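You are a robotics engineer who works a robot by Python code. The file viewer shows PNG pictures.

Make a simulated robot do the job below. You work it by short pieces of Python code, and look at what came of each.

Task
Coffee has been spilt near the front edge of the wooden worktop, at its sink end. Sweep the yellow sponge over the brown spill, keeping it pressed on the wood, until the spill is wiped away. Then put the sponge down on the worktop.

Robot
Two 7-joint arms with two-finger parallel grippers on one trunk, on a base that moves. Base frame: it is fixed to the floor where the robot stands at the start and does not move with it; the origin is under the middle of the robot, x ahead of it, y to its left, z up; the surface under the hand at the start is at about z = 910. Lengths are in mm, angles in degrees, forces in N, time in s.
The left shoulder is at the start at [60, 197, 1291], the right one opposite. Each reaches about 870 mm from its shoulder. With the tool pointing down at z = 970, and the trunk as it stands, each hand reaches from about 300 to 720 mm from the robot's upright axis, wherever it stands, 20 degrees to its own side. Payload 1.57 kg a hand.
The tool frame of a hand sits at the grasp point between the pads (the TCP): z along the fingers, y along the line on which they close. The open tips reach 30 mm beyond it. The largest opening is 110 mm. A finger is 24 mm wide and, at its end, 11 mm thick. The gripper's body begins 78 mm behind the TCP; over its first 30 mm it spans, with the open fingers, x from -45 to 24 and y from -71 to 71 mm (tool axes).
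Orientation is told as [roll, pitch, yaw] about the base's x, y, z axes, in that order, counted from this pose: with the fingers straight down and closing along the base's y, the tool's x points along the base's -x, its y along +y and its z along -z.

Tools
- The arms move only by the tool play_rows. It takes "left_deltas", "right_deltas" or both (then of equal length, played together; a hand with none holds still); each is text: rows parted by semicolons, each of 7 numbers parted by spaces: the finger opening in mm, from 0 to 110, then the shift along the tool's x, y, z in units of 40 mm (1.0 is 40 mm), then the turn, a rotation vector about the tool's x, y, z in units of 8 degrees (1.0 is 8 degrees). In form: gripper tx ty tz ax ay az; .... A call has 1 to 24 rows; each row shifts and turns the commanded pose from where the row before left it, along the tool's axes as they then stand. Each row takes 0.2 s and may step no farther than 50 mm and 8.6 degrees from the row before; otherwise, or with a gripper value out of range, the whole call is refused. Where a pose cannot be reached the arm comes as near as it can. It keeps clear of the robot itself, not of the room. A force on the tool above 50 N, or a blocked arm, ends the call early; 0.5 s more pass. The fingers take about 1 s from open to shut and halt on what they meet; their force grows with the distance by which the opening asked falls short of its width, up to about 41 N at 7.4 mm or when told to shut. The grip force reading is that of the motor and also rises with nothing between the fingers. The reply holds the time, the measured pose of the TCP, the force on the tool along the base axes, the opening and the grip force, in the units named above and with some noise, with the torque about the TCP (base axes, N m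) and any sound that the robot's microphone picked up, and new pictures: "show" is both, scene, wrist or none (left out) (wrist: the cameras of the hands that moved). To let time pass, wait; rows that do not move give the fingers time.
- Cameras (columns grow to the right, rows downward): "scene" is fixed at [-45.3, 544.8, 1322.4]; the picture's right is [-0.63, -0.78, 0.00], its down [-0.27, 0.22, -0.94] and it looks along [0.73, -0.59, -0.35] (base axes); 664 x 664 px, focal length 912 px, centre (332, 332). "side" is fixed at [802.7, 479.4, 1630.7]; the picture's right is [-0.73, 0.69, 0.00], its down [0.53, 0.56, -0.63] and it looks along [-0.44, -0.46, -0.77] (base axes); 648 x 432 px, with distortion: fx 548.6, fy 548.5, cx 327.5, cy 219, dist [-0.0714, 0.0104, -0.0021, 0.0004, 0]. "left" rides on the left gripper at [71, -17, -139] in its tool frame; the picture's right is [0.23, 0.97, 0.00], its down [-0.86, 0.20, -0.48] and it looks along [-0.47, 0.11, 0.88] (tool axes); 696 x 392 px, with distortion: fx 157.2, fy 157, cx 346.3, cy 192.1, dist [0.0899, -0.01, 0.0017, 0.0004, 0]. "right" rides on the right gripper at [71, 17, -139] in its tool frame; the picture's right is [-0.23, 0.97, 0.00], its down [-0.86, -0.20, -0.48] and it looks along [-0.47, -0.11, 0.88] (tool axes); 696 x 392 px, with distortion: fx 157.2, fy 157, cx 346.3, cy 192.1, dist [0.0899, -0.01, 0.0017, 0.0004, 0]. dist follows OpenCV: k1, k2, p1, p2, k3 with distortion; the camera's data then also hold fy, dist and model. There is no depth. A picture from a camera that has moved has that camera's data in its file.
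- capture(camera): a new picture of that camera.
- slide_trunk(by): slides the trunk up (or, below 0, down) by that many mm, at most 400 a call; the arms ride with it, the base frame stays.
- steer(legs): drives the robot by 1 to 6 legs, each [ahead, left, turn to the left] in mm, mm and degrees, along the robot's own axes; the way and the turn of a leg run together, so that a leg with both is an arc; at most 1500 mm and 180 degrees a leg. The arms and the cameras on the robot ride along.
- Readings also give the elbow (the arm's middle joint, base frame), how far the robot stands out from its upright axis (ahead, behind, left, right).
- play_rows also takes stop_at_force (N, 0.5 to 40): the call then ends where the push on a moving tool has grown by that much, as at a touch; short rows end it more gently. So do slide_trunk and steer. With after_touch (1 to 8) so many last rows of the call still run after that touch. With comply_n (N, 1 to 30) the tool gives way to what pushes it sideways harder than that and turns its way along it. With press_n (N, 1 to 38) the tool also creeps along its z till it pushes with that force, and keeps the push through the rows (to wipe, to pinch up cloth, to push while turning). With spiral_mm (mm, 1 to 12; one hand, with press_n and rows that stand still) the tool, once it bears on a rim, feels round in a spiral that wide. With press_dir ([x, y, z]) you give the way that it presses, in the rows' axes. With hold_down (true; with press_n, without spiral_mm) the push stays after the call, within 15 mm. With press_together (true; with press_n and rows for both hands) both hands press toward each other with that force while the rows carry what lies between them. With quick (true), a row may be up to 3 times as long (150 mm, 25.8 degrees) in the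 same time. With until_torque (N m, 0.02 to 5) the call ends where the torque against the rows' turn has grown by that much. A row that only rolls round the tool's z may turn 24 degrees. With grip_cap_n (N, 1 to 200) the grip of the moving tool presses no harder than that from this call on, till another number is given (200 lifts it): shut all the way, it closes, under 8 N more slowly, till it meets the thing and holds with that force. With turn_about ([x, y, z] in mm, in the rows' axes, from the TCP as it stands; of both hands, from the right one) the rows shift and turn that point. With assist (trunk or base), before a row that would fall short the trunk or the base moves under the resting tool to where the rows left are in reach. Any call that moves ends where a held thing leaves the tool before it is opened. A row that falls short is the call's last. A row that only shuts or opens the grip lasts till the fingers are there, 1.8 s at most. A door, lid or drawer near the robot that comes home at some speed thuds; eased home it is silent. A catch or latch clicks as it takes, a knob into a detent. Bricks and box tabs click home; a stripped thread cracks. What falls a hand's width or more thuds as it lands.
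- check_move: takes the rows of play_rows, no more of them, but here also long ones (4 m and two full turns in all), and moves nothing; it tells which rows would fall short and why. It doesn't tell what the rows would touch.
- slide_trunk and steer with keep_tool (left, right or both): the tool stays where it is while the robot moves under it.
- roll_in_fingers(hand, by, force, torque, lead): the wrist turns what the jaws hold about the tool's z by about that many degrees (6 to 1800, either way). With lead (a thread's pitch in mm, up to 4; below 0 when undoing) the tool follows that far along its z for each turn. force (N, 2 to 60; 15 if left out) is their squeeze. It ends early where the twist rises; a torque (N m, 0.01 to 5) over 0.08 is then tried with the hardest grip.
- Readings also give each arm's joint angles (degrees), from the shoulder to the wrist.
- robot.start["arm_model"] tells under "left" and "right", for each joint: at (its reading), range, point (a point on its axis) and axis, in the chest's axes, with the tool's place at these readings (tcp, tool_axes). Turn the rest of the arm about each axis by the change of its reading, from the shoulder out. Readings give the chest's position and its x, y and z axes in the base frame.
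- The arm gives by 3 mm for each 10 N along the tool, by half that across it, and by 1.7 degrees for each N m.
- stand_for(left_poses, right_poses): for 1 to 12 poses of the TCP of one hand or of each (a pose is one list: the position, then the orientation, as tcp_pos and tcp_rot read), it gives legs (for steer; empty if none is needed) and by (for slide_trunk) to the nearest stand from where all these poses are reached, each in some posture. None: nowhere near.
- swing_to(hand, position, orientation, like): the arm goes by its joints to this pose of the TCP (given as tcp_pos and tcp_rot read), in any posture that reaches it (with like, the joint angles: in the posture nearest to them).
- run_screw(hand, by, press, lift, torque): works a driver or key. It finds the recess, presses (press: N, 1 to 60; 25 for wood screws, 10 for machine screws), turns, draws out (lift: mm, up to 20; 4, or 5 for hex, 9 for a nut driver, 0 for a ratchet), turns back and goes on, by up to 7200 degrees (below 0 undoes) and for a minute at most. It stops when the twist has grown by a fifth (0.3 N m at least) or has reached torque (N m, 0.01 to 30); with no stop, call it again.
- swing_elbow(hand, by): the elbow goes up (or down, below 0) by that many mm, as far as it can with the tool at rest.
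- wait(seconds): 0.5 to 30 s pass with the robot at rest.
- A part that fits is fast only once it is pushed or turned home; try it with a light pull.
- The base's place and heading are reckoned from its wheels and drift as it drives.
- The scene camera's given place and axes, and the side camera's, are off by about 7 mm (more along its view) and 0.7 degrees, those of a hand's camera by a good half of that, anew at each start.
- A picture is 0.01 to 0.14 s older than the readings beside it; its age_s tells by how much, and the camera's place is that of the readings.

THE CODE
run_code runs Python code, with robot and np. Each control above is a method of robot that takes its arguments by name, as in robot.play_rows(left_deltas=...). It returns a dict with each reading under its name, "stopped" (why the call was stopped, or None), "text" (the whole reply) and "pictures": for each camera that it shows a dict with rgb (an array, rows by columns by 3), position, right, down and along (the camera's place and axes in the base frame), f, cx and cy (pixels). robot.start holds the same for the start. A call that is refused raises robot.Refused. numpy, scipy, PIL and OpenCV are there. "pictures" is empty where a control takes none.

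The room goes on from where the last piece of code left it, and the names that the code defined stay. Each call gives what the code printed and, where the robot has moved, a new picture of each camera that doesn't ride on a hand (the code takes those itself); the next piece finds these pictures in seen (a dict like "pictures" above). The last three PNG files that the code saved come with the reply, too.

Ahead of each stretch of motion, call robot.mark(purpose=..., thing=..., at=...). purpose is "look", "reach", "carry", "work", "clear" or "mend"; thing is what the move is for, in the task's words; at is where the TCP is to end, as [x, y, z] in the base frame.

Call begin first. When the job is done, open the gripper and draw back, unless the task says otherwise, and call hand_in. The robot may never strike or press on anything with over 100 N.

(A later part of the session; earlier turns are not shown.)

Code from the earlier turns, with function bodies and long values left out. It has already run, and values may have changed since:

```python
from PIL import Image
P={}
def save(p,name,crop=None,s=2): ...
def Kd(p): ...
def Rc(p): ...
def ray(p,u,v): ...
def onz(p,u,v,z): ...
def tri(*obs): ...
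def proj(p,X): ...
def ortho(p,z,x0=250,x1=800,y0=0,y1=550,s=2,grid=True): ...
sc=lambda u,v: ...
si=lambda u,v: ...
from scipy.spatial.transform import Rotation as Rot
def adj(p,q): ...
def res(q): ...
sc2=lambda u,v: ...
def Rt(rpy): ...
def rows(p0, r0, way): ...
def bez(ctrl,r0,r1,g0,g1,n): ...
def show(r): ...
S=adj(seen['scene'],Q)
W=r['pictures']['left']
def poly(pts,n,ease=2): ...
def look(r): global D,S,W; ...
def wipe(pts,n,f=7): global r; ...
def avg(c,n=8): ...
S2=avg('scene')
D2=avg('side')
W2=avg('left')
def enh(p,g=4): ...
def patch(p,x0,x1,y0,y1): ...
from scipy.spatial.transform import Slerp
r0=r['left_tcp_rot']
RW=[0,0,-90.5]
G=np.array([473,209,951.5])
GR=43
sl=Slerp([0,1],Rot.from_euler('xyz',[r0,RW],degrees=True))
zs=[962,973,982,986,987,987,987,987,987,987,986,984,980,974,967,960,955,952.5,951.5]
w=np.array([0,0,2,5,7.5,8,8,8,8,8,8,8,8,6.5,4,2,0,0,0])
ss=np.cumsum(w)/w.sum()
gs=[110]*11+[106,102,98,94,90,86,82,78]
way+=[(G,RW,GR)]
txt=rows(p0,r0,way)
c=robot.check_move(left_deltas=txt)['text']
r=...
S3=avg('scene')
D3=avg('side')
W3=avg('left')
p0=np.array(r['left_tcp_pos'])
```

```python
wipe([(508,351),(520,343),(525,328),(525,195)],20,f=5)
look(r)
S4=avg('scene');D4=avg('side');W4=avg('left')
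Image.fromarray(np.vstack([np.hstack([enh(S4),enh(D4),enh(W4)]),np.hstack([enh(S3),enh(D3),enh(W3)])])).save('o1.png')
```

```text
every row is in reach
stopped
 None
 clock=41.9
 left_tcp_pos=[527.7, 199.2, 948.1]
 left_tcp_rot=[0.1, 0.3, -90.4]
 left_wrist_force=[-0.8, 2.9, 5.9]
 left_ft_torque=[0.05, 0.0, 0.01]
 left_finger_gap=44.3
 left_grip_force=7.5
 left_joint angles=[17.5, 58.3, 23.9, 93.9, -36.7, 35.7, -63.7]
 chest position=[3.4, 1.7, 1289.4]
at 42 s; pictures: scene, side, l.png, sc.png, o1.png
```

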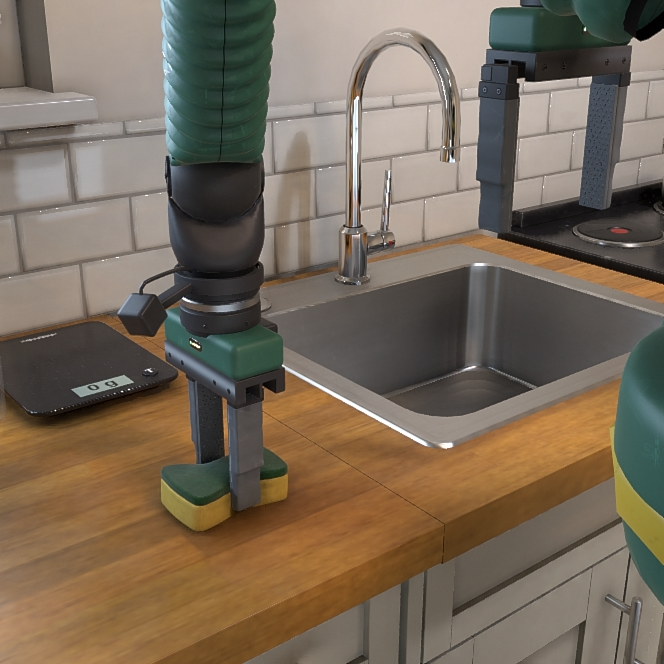

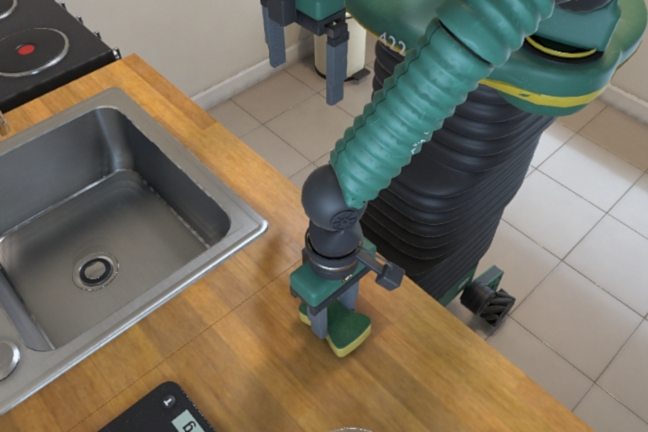

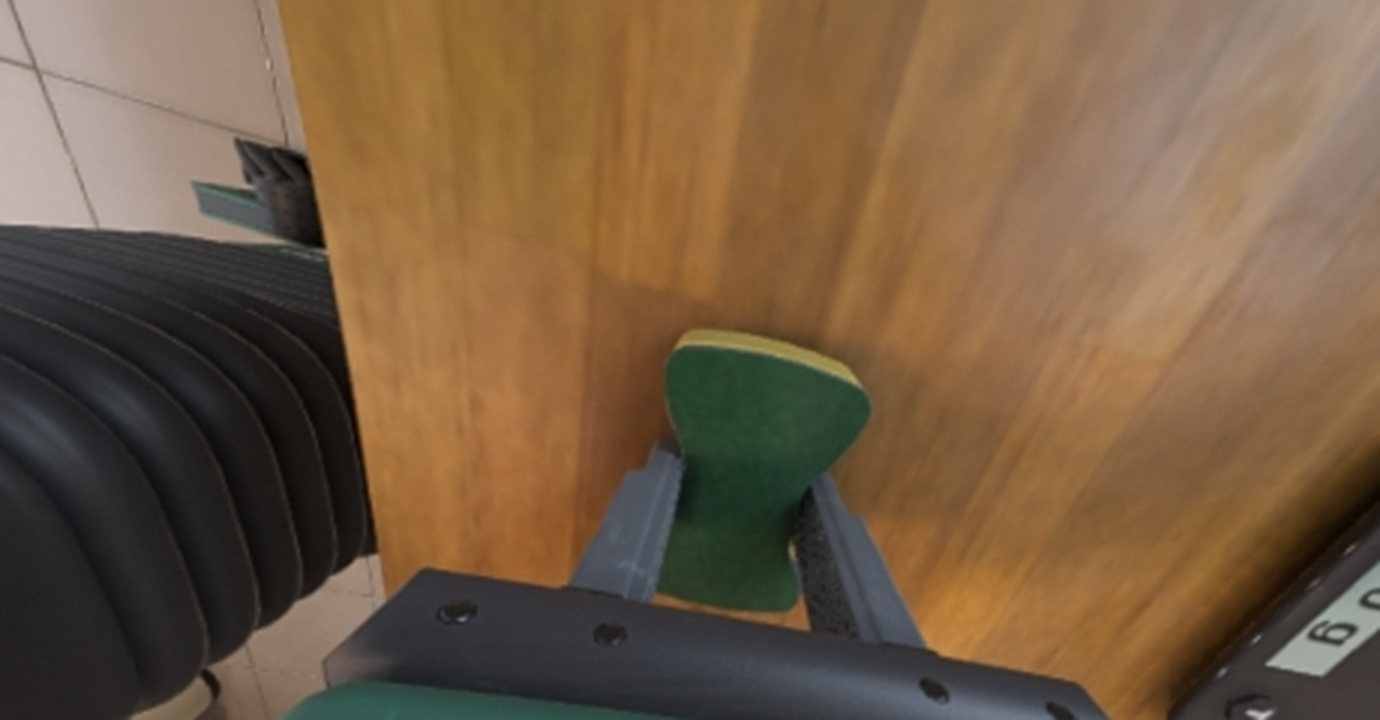

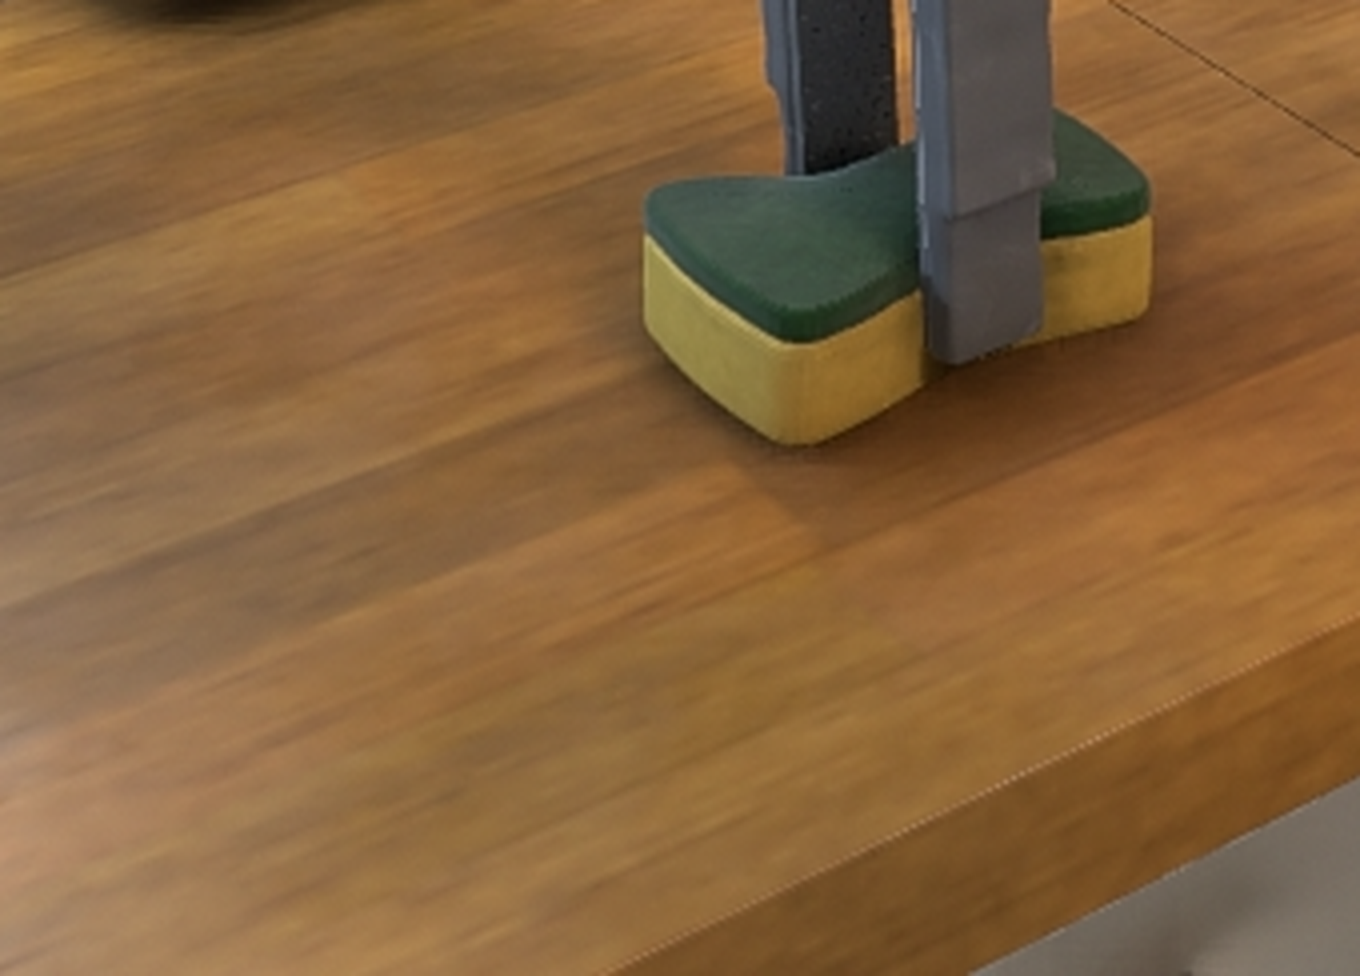

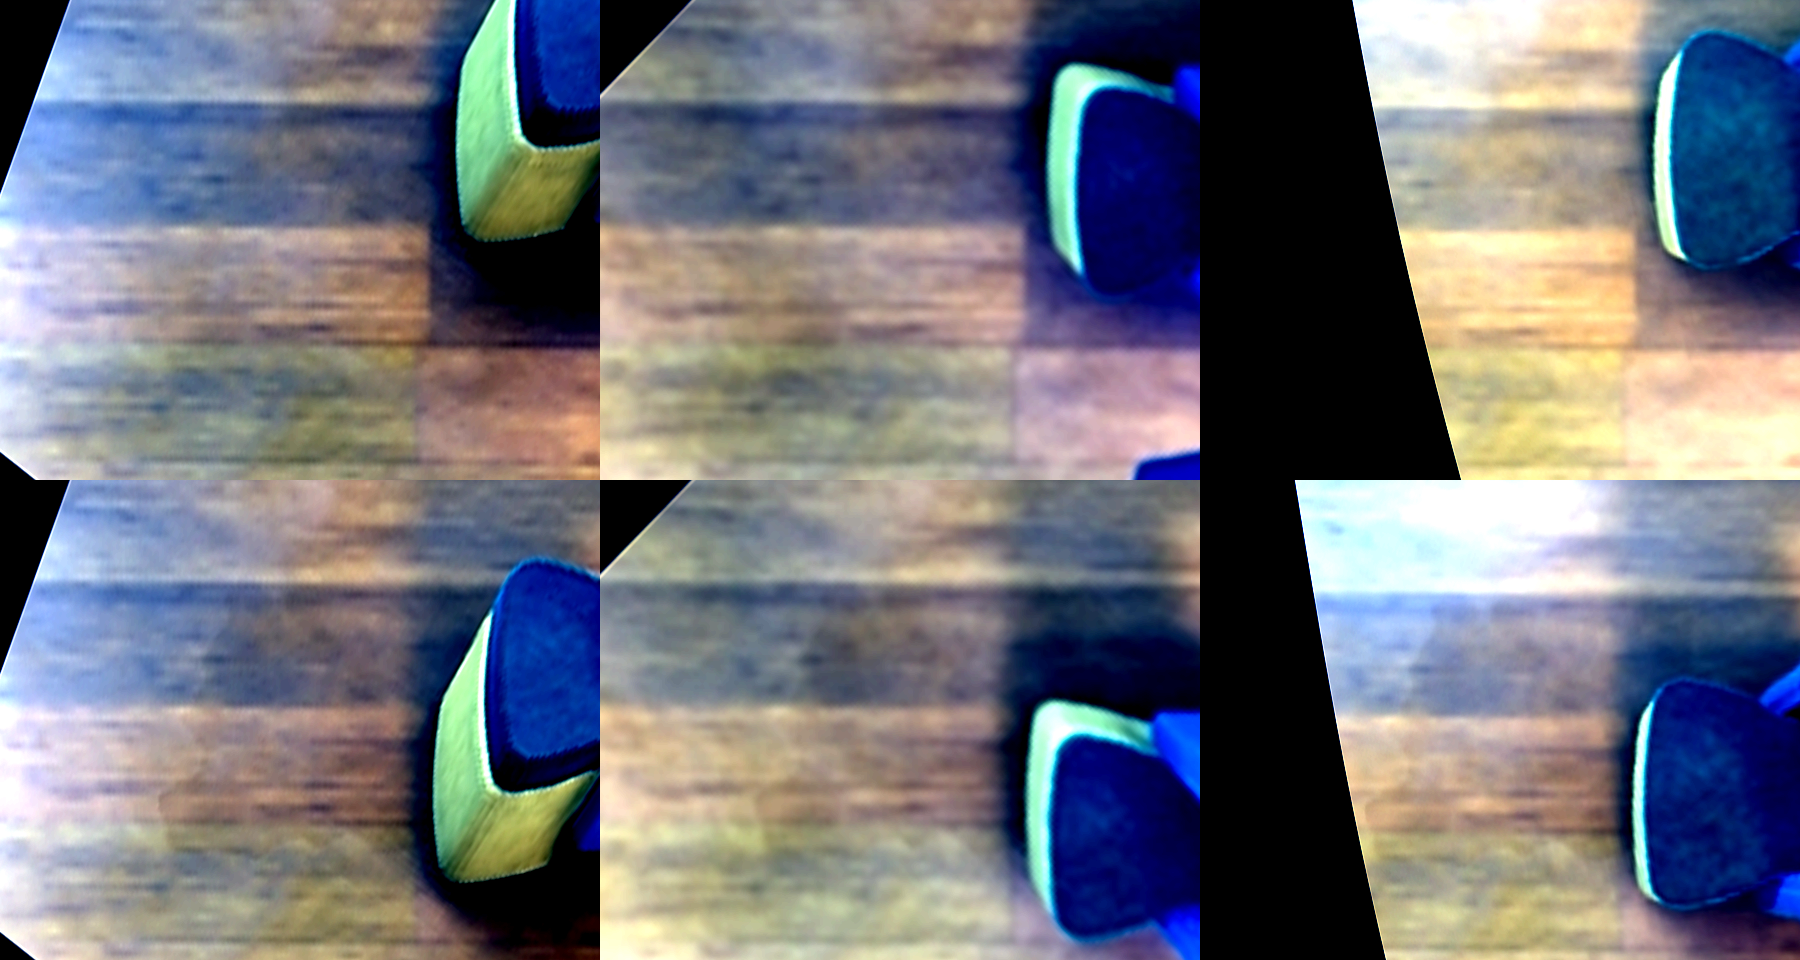

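```python
p0=np.array(r['left_tcp_pos']);E=np.array([654,171,953.]);RE=[0,0,-84]
txt=rows(p0,RW,bez([p0,p0+[0,0,45],E+[0,0,45],E],RW,RE,GR,GR,13))
c=robot.check_move(left_deltas=txt)['text'];print(c)
if 'every row' in c:
    robot.mark(purpose='carry',thing='yellow sponge',at=[float(v) for v in E])
    r=robot.play_rows(left_deltas=txt,show='wrist');show(r);look(r)
    save(S,'sc.png',(40,350,380,630),4)
    S5=avg('scene');D5=avg('side');W5=avg('left')
    Image.fromarray(np.hstack([enh(S5),enh(D5),enh(W5)])).save('o1.png')
```

```text
every row is in reach
stopped
 None
 clock=44.9
 left_tcp_pos=[652.5, 167.9, 953.3]
 left_tcp_rot=[-0.1, 0.2, -83.9]
 left_wrist_force=[-0.5, -0.1, 1.4]
 left_ft_torque=[0.0, 0.03, 0.01]
 left_finger_gap=44.2
 left_grip_force=7.4
 left_joint angles=[7.0, 78.6, 26.4, 45.4, -30.2, 60.9, -69.5]
 chest position=[3.1, 0.5, 1290.0]
at 45 s; pictures: scene, side, l.png, sc.png, o1.png
```

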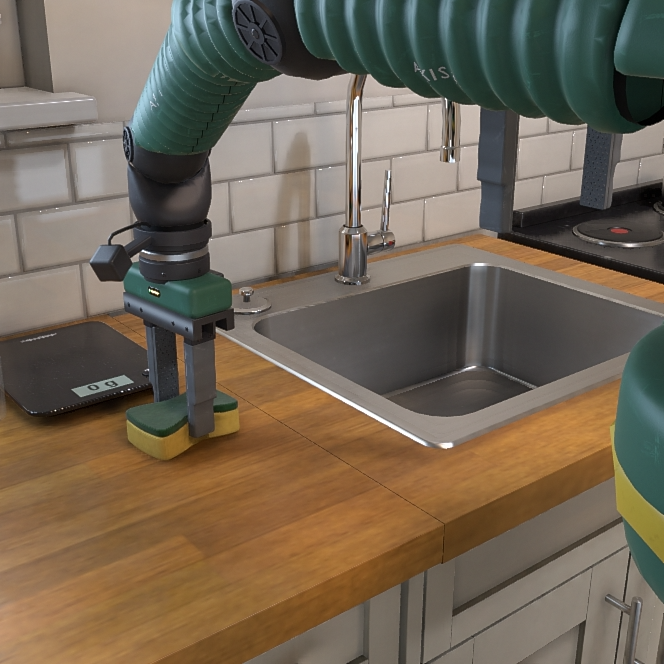

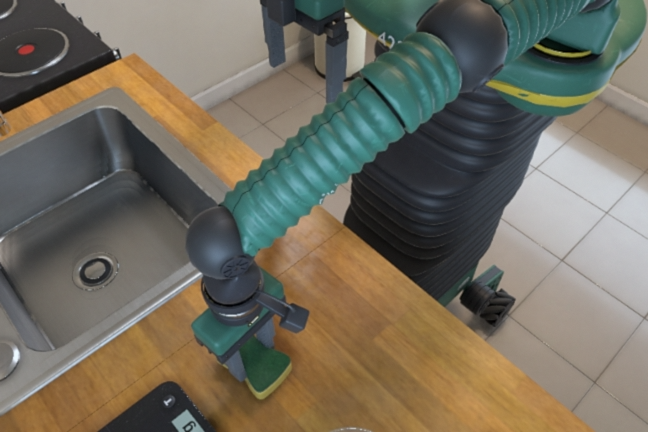

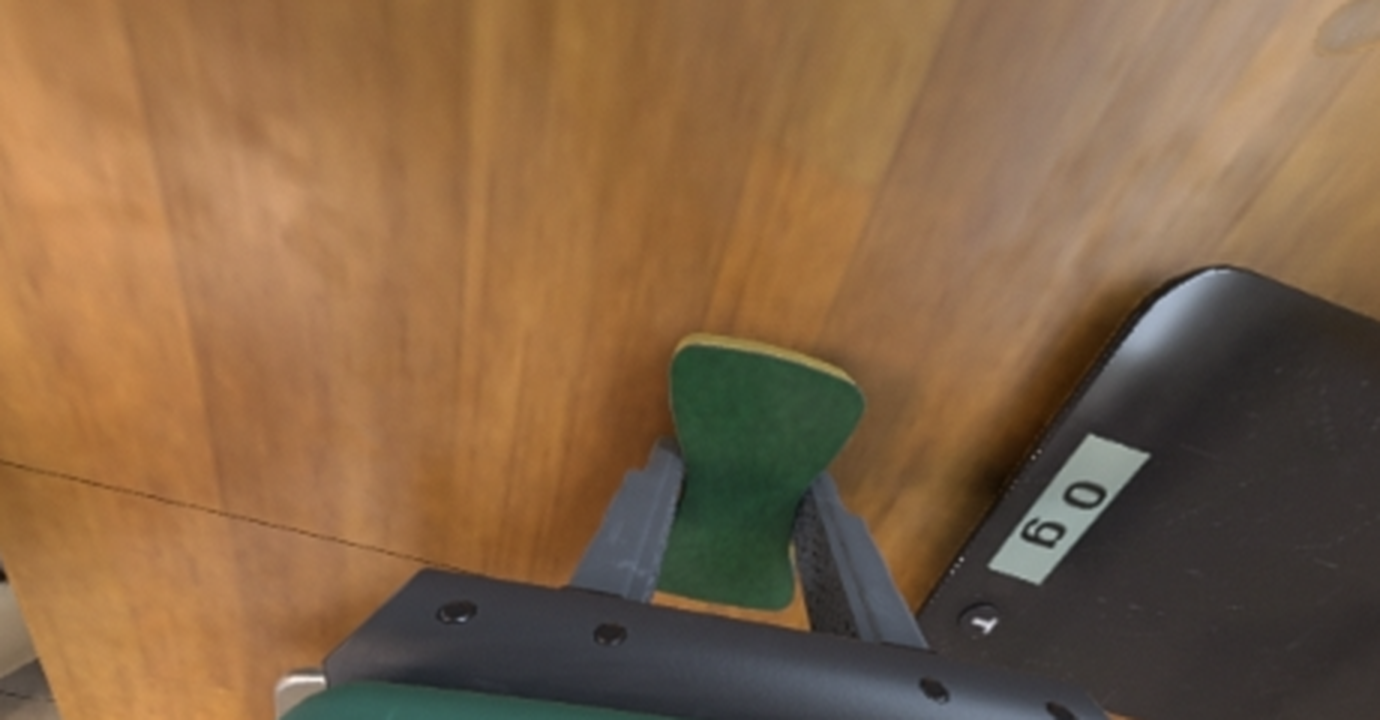

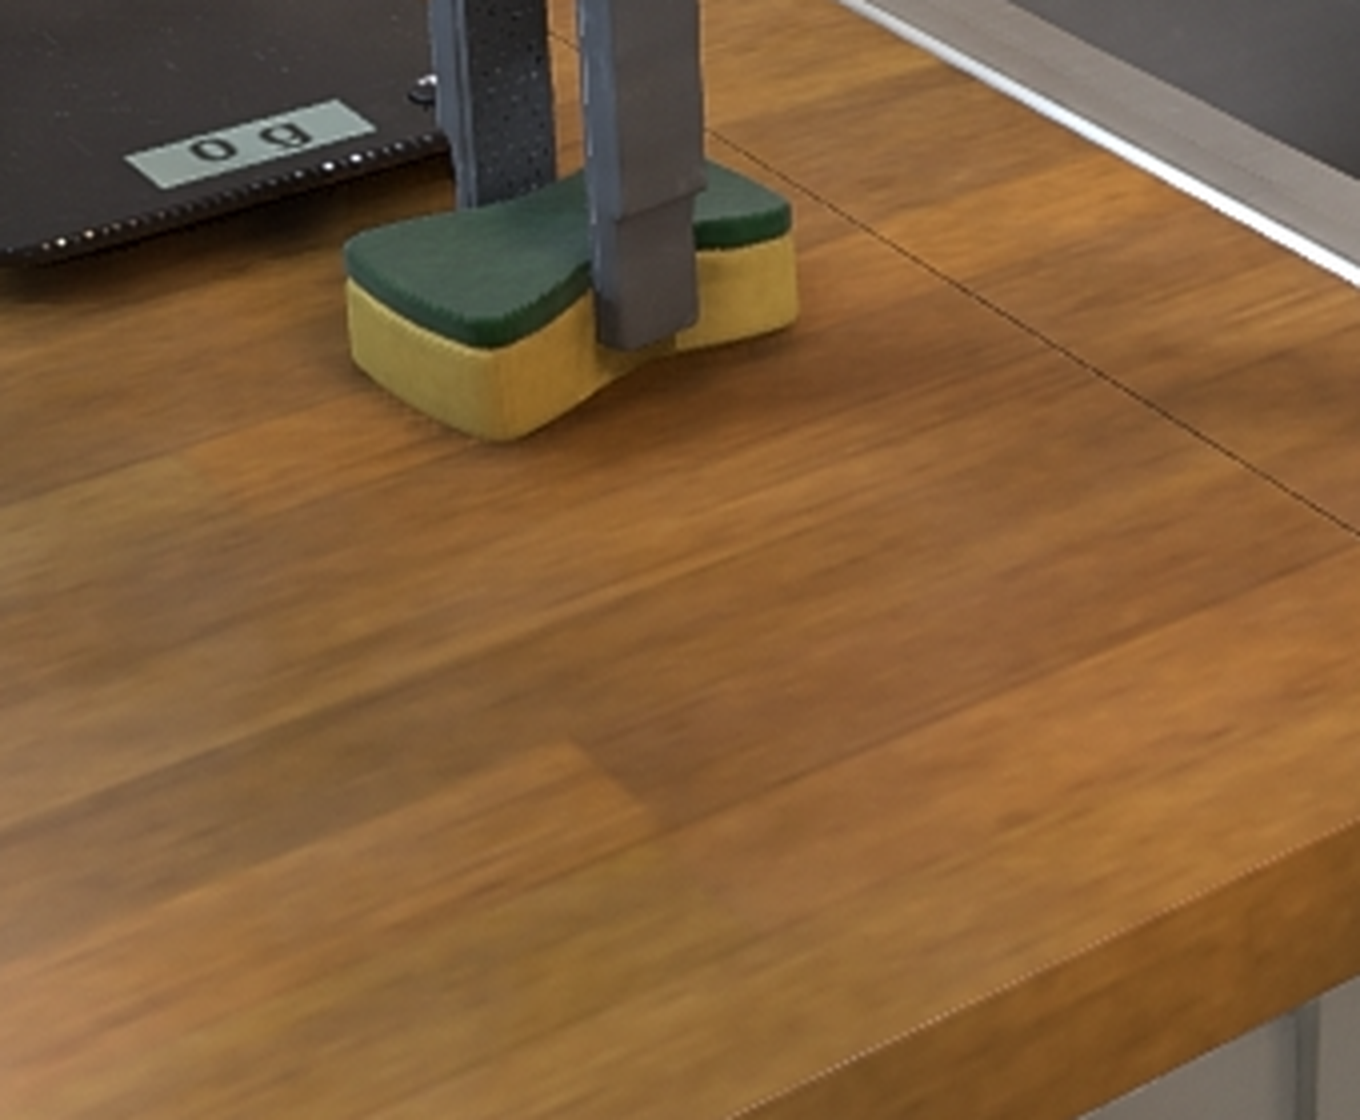

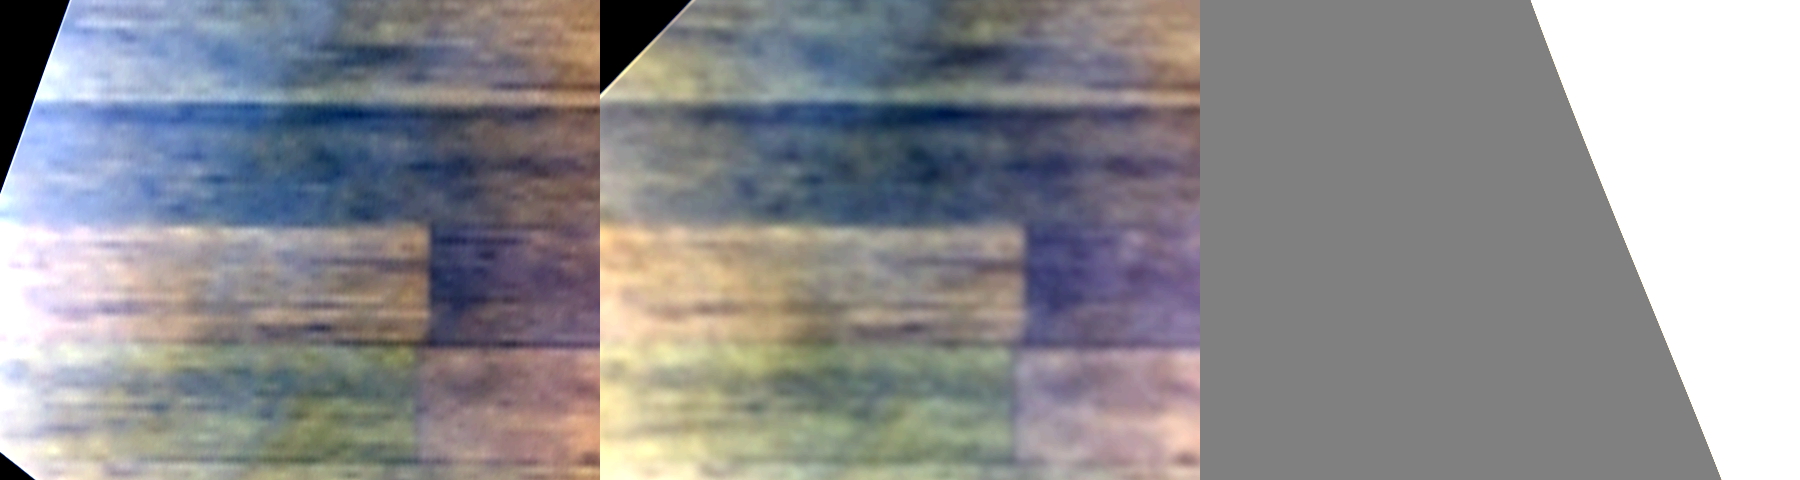

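```python
p0=np.array(r['left_tcp_pos']);F=np.array([550,185,1130.])
way=[(p0,RE,88)]+bez([p0,p0+[0,0,70],p0+[-20,0,140],F],RE,RE,88,110,10)
txt=rows(p0,RE,way);c=robot.check_move(left_deltas=txt)['text'];print(c)
if 'every row' in c:
    robot.mark(purpose='clear',thing='yellow sponge',at=[float(v) for v in F])
    r=robot.play_rows(left_deltas=txt,show='wrist');show(r);look(r)
    save(W,'l.png',s=2);save(S,'sc.png',(40,350,380,630),3)
    Image.fromarray(np.hstack([ortho(p,910,350,850,50,650,s=1.4) for p in(W,P['right'])])).save('o1.png')
```

```text
every row is in reach
stopped
 None
 clock=48.1
 left_tcp_pos=[552.3, 183.8, 1127.6]
 left_tcp_rot=[0.2, -0.2, -83.9]
 left_wrist_force=[0.3, 0.4, -0.3]
 left_ft_torque=[-0.01, 0.01, -0.04]
 left_finger_gap=108.3
 left_grip_force=0.0
 left_joint angles=[21.1, 40.9, 33.0, 88.2, -24.8, 58.1, -65.2]
 chest position=[3.1, 0.9, 1290.5]
at 48 s; pictures: scene, side, l.png, sc.png, o1.png
```

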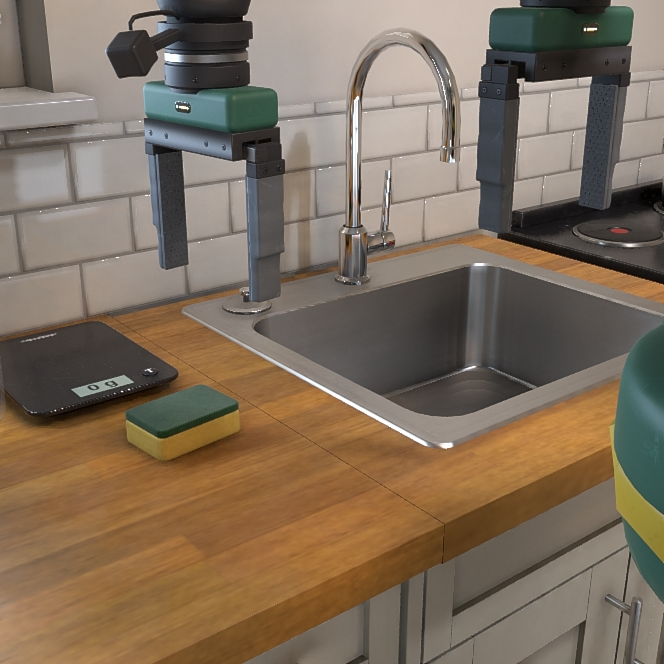

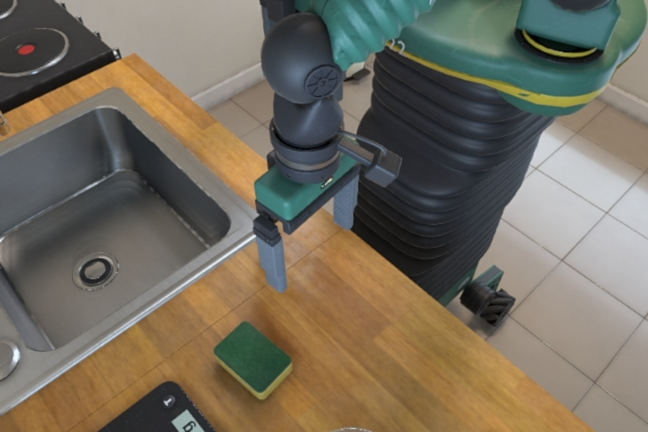

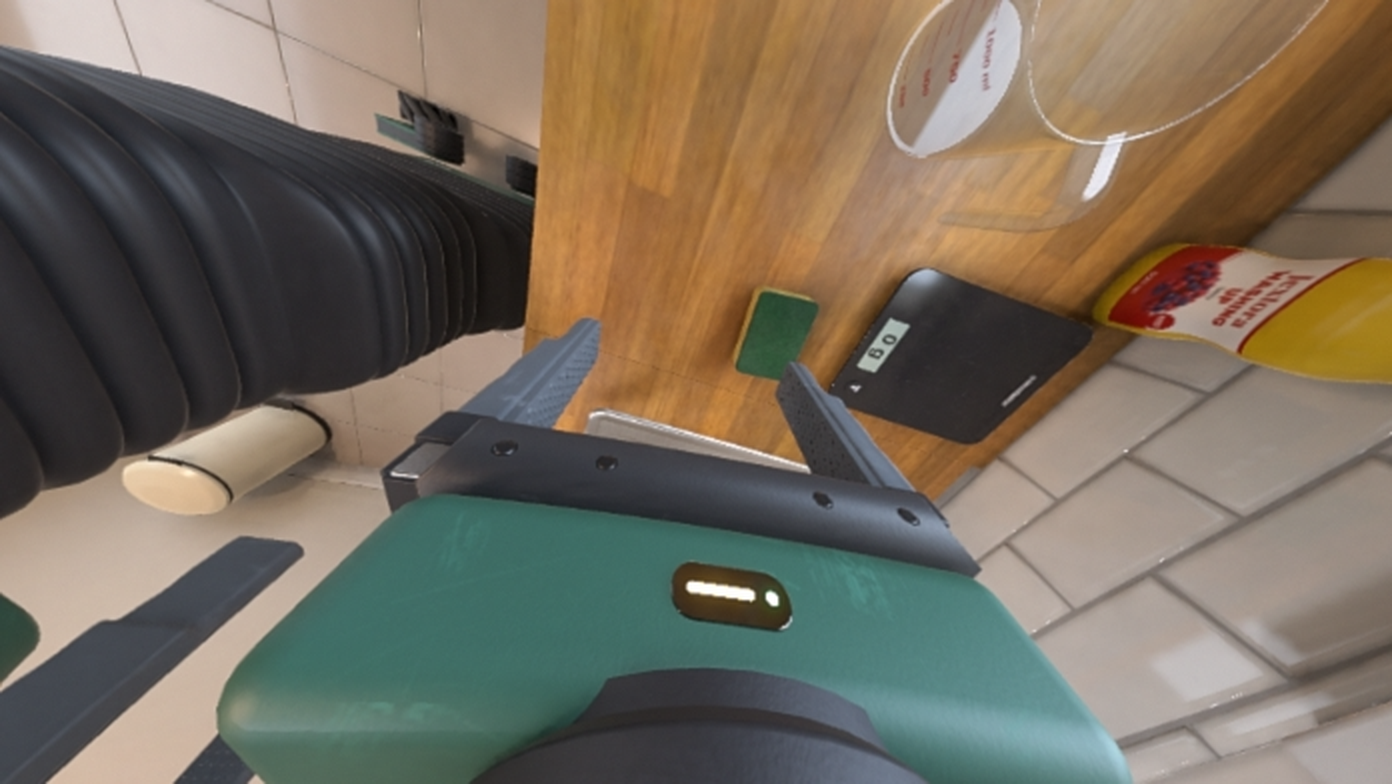

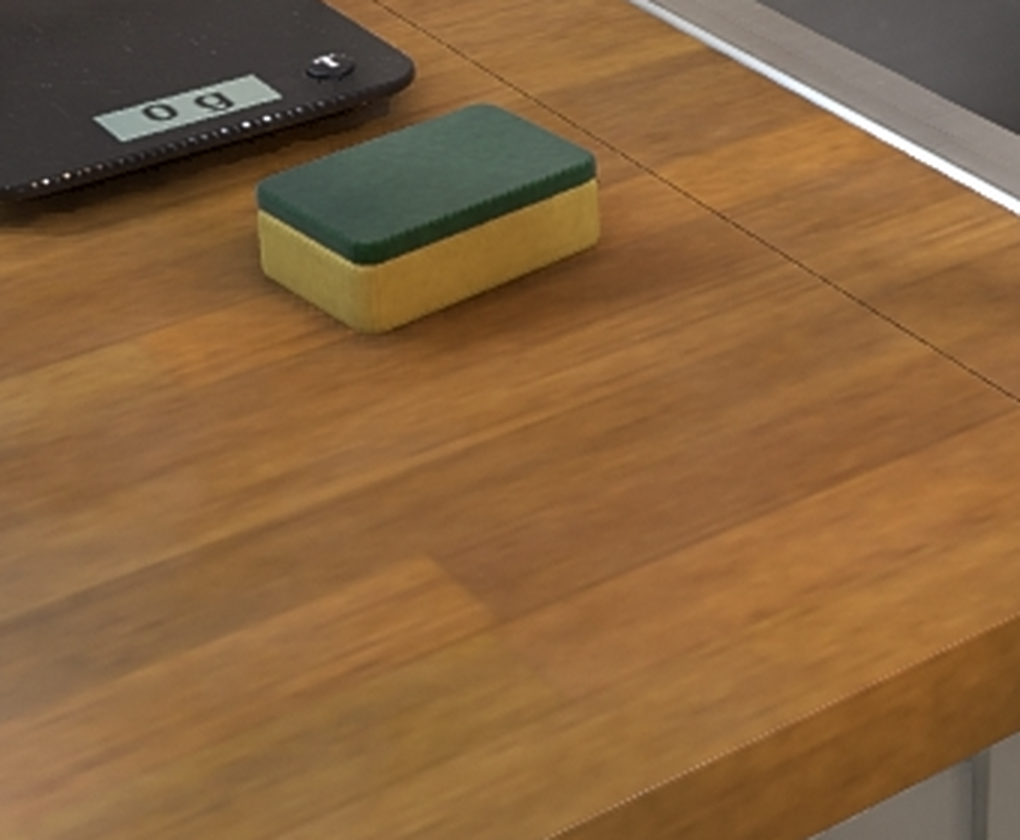

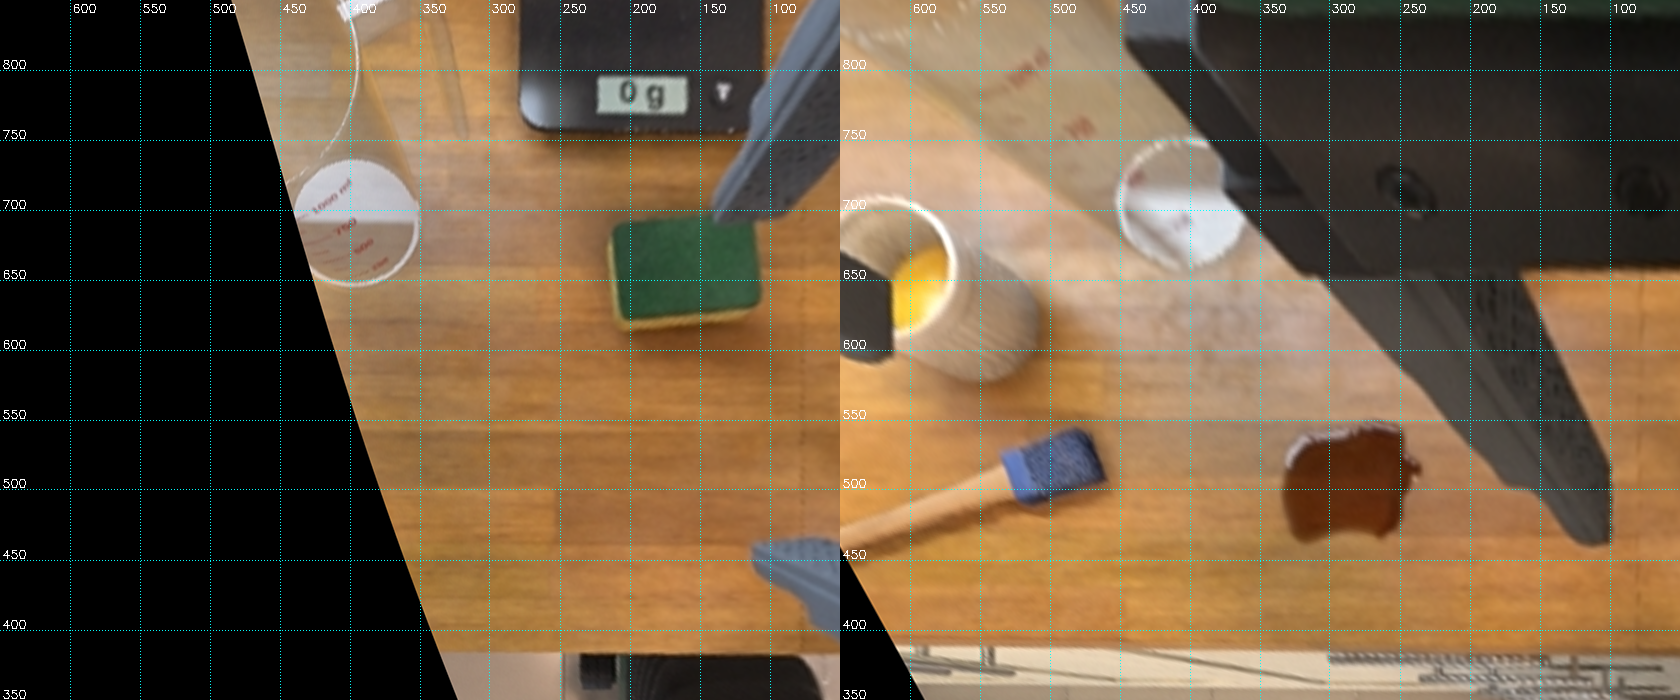

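```python
R6=avg('right',4)
Image.fromarray(np.hstack([ortho(p,910,350,850,50,650,s=1.4) for p in(P['right'],R6)])).save('o1.png')
```

```text
at 48 s; pictures: o1.png
```

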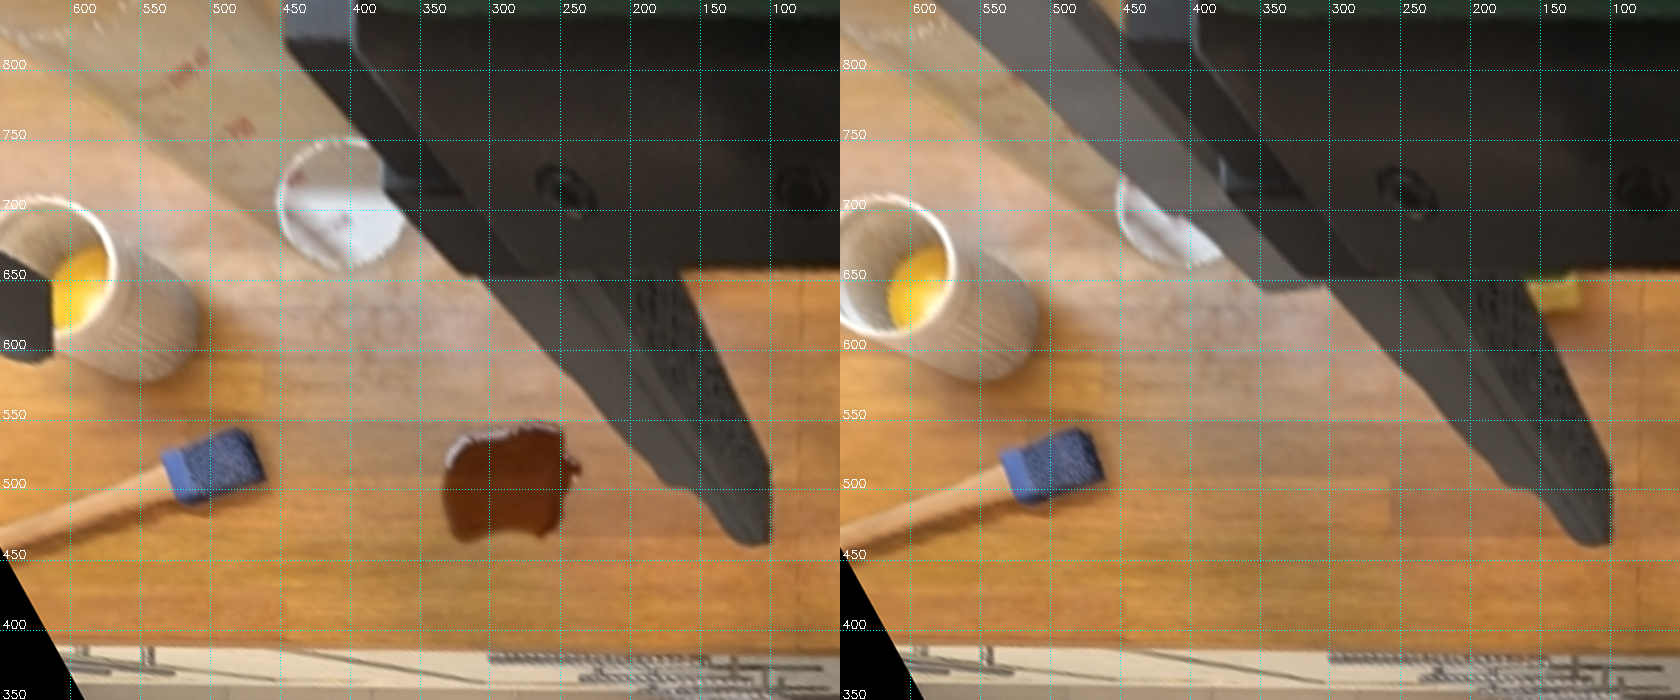

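Request:
hand_in()

```text
Handed in.
```

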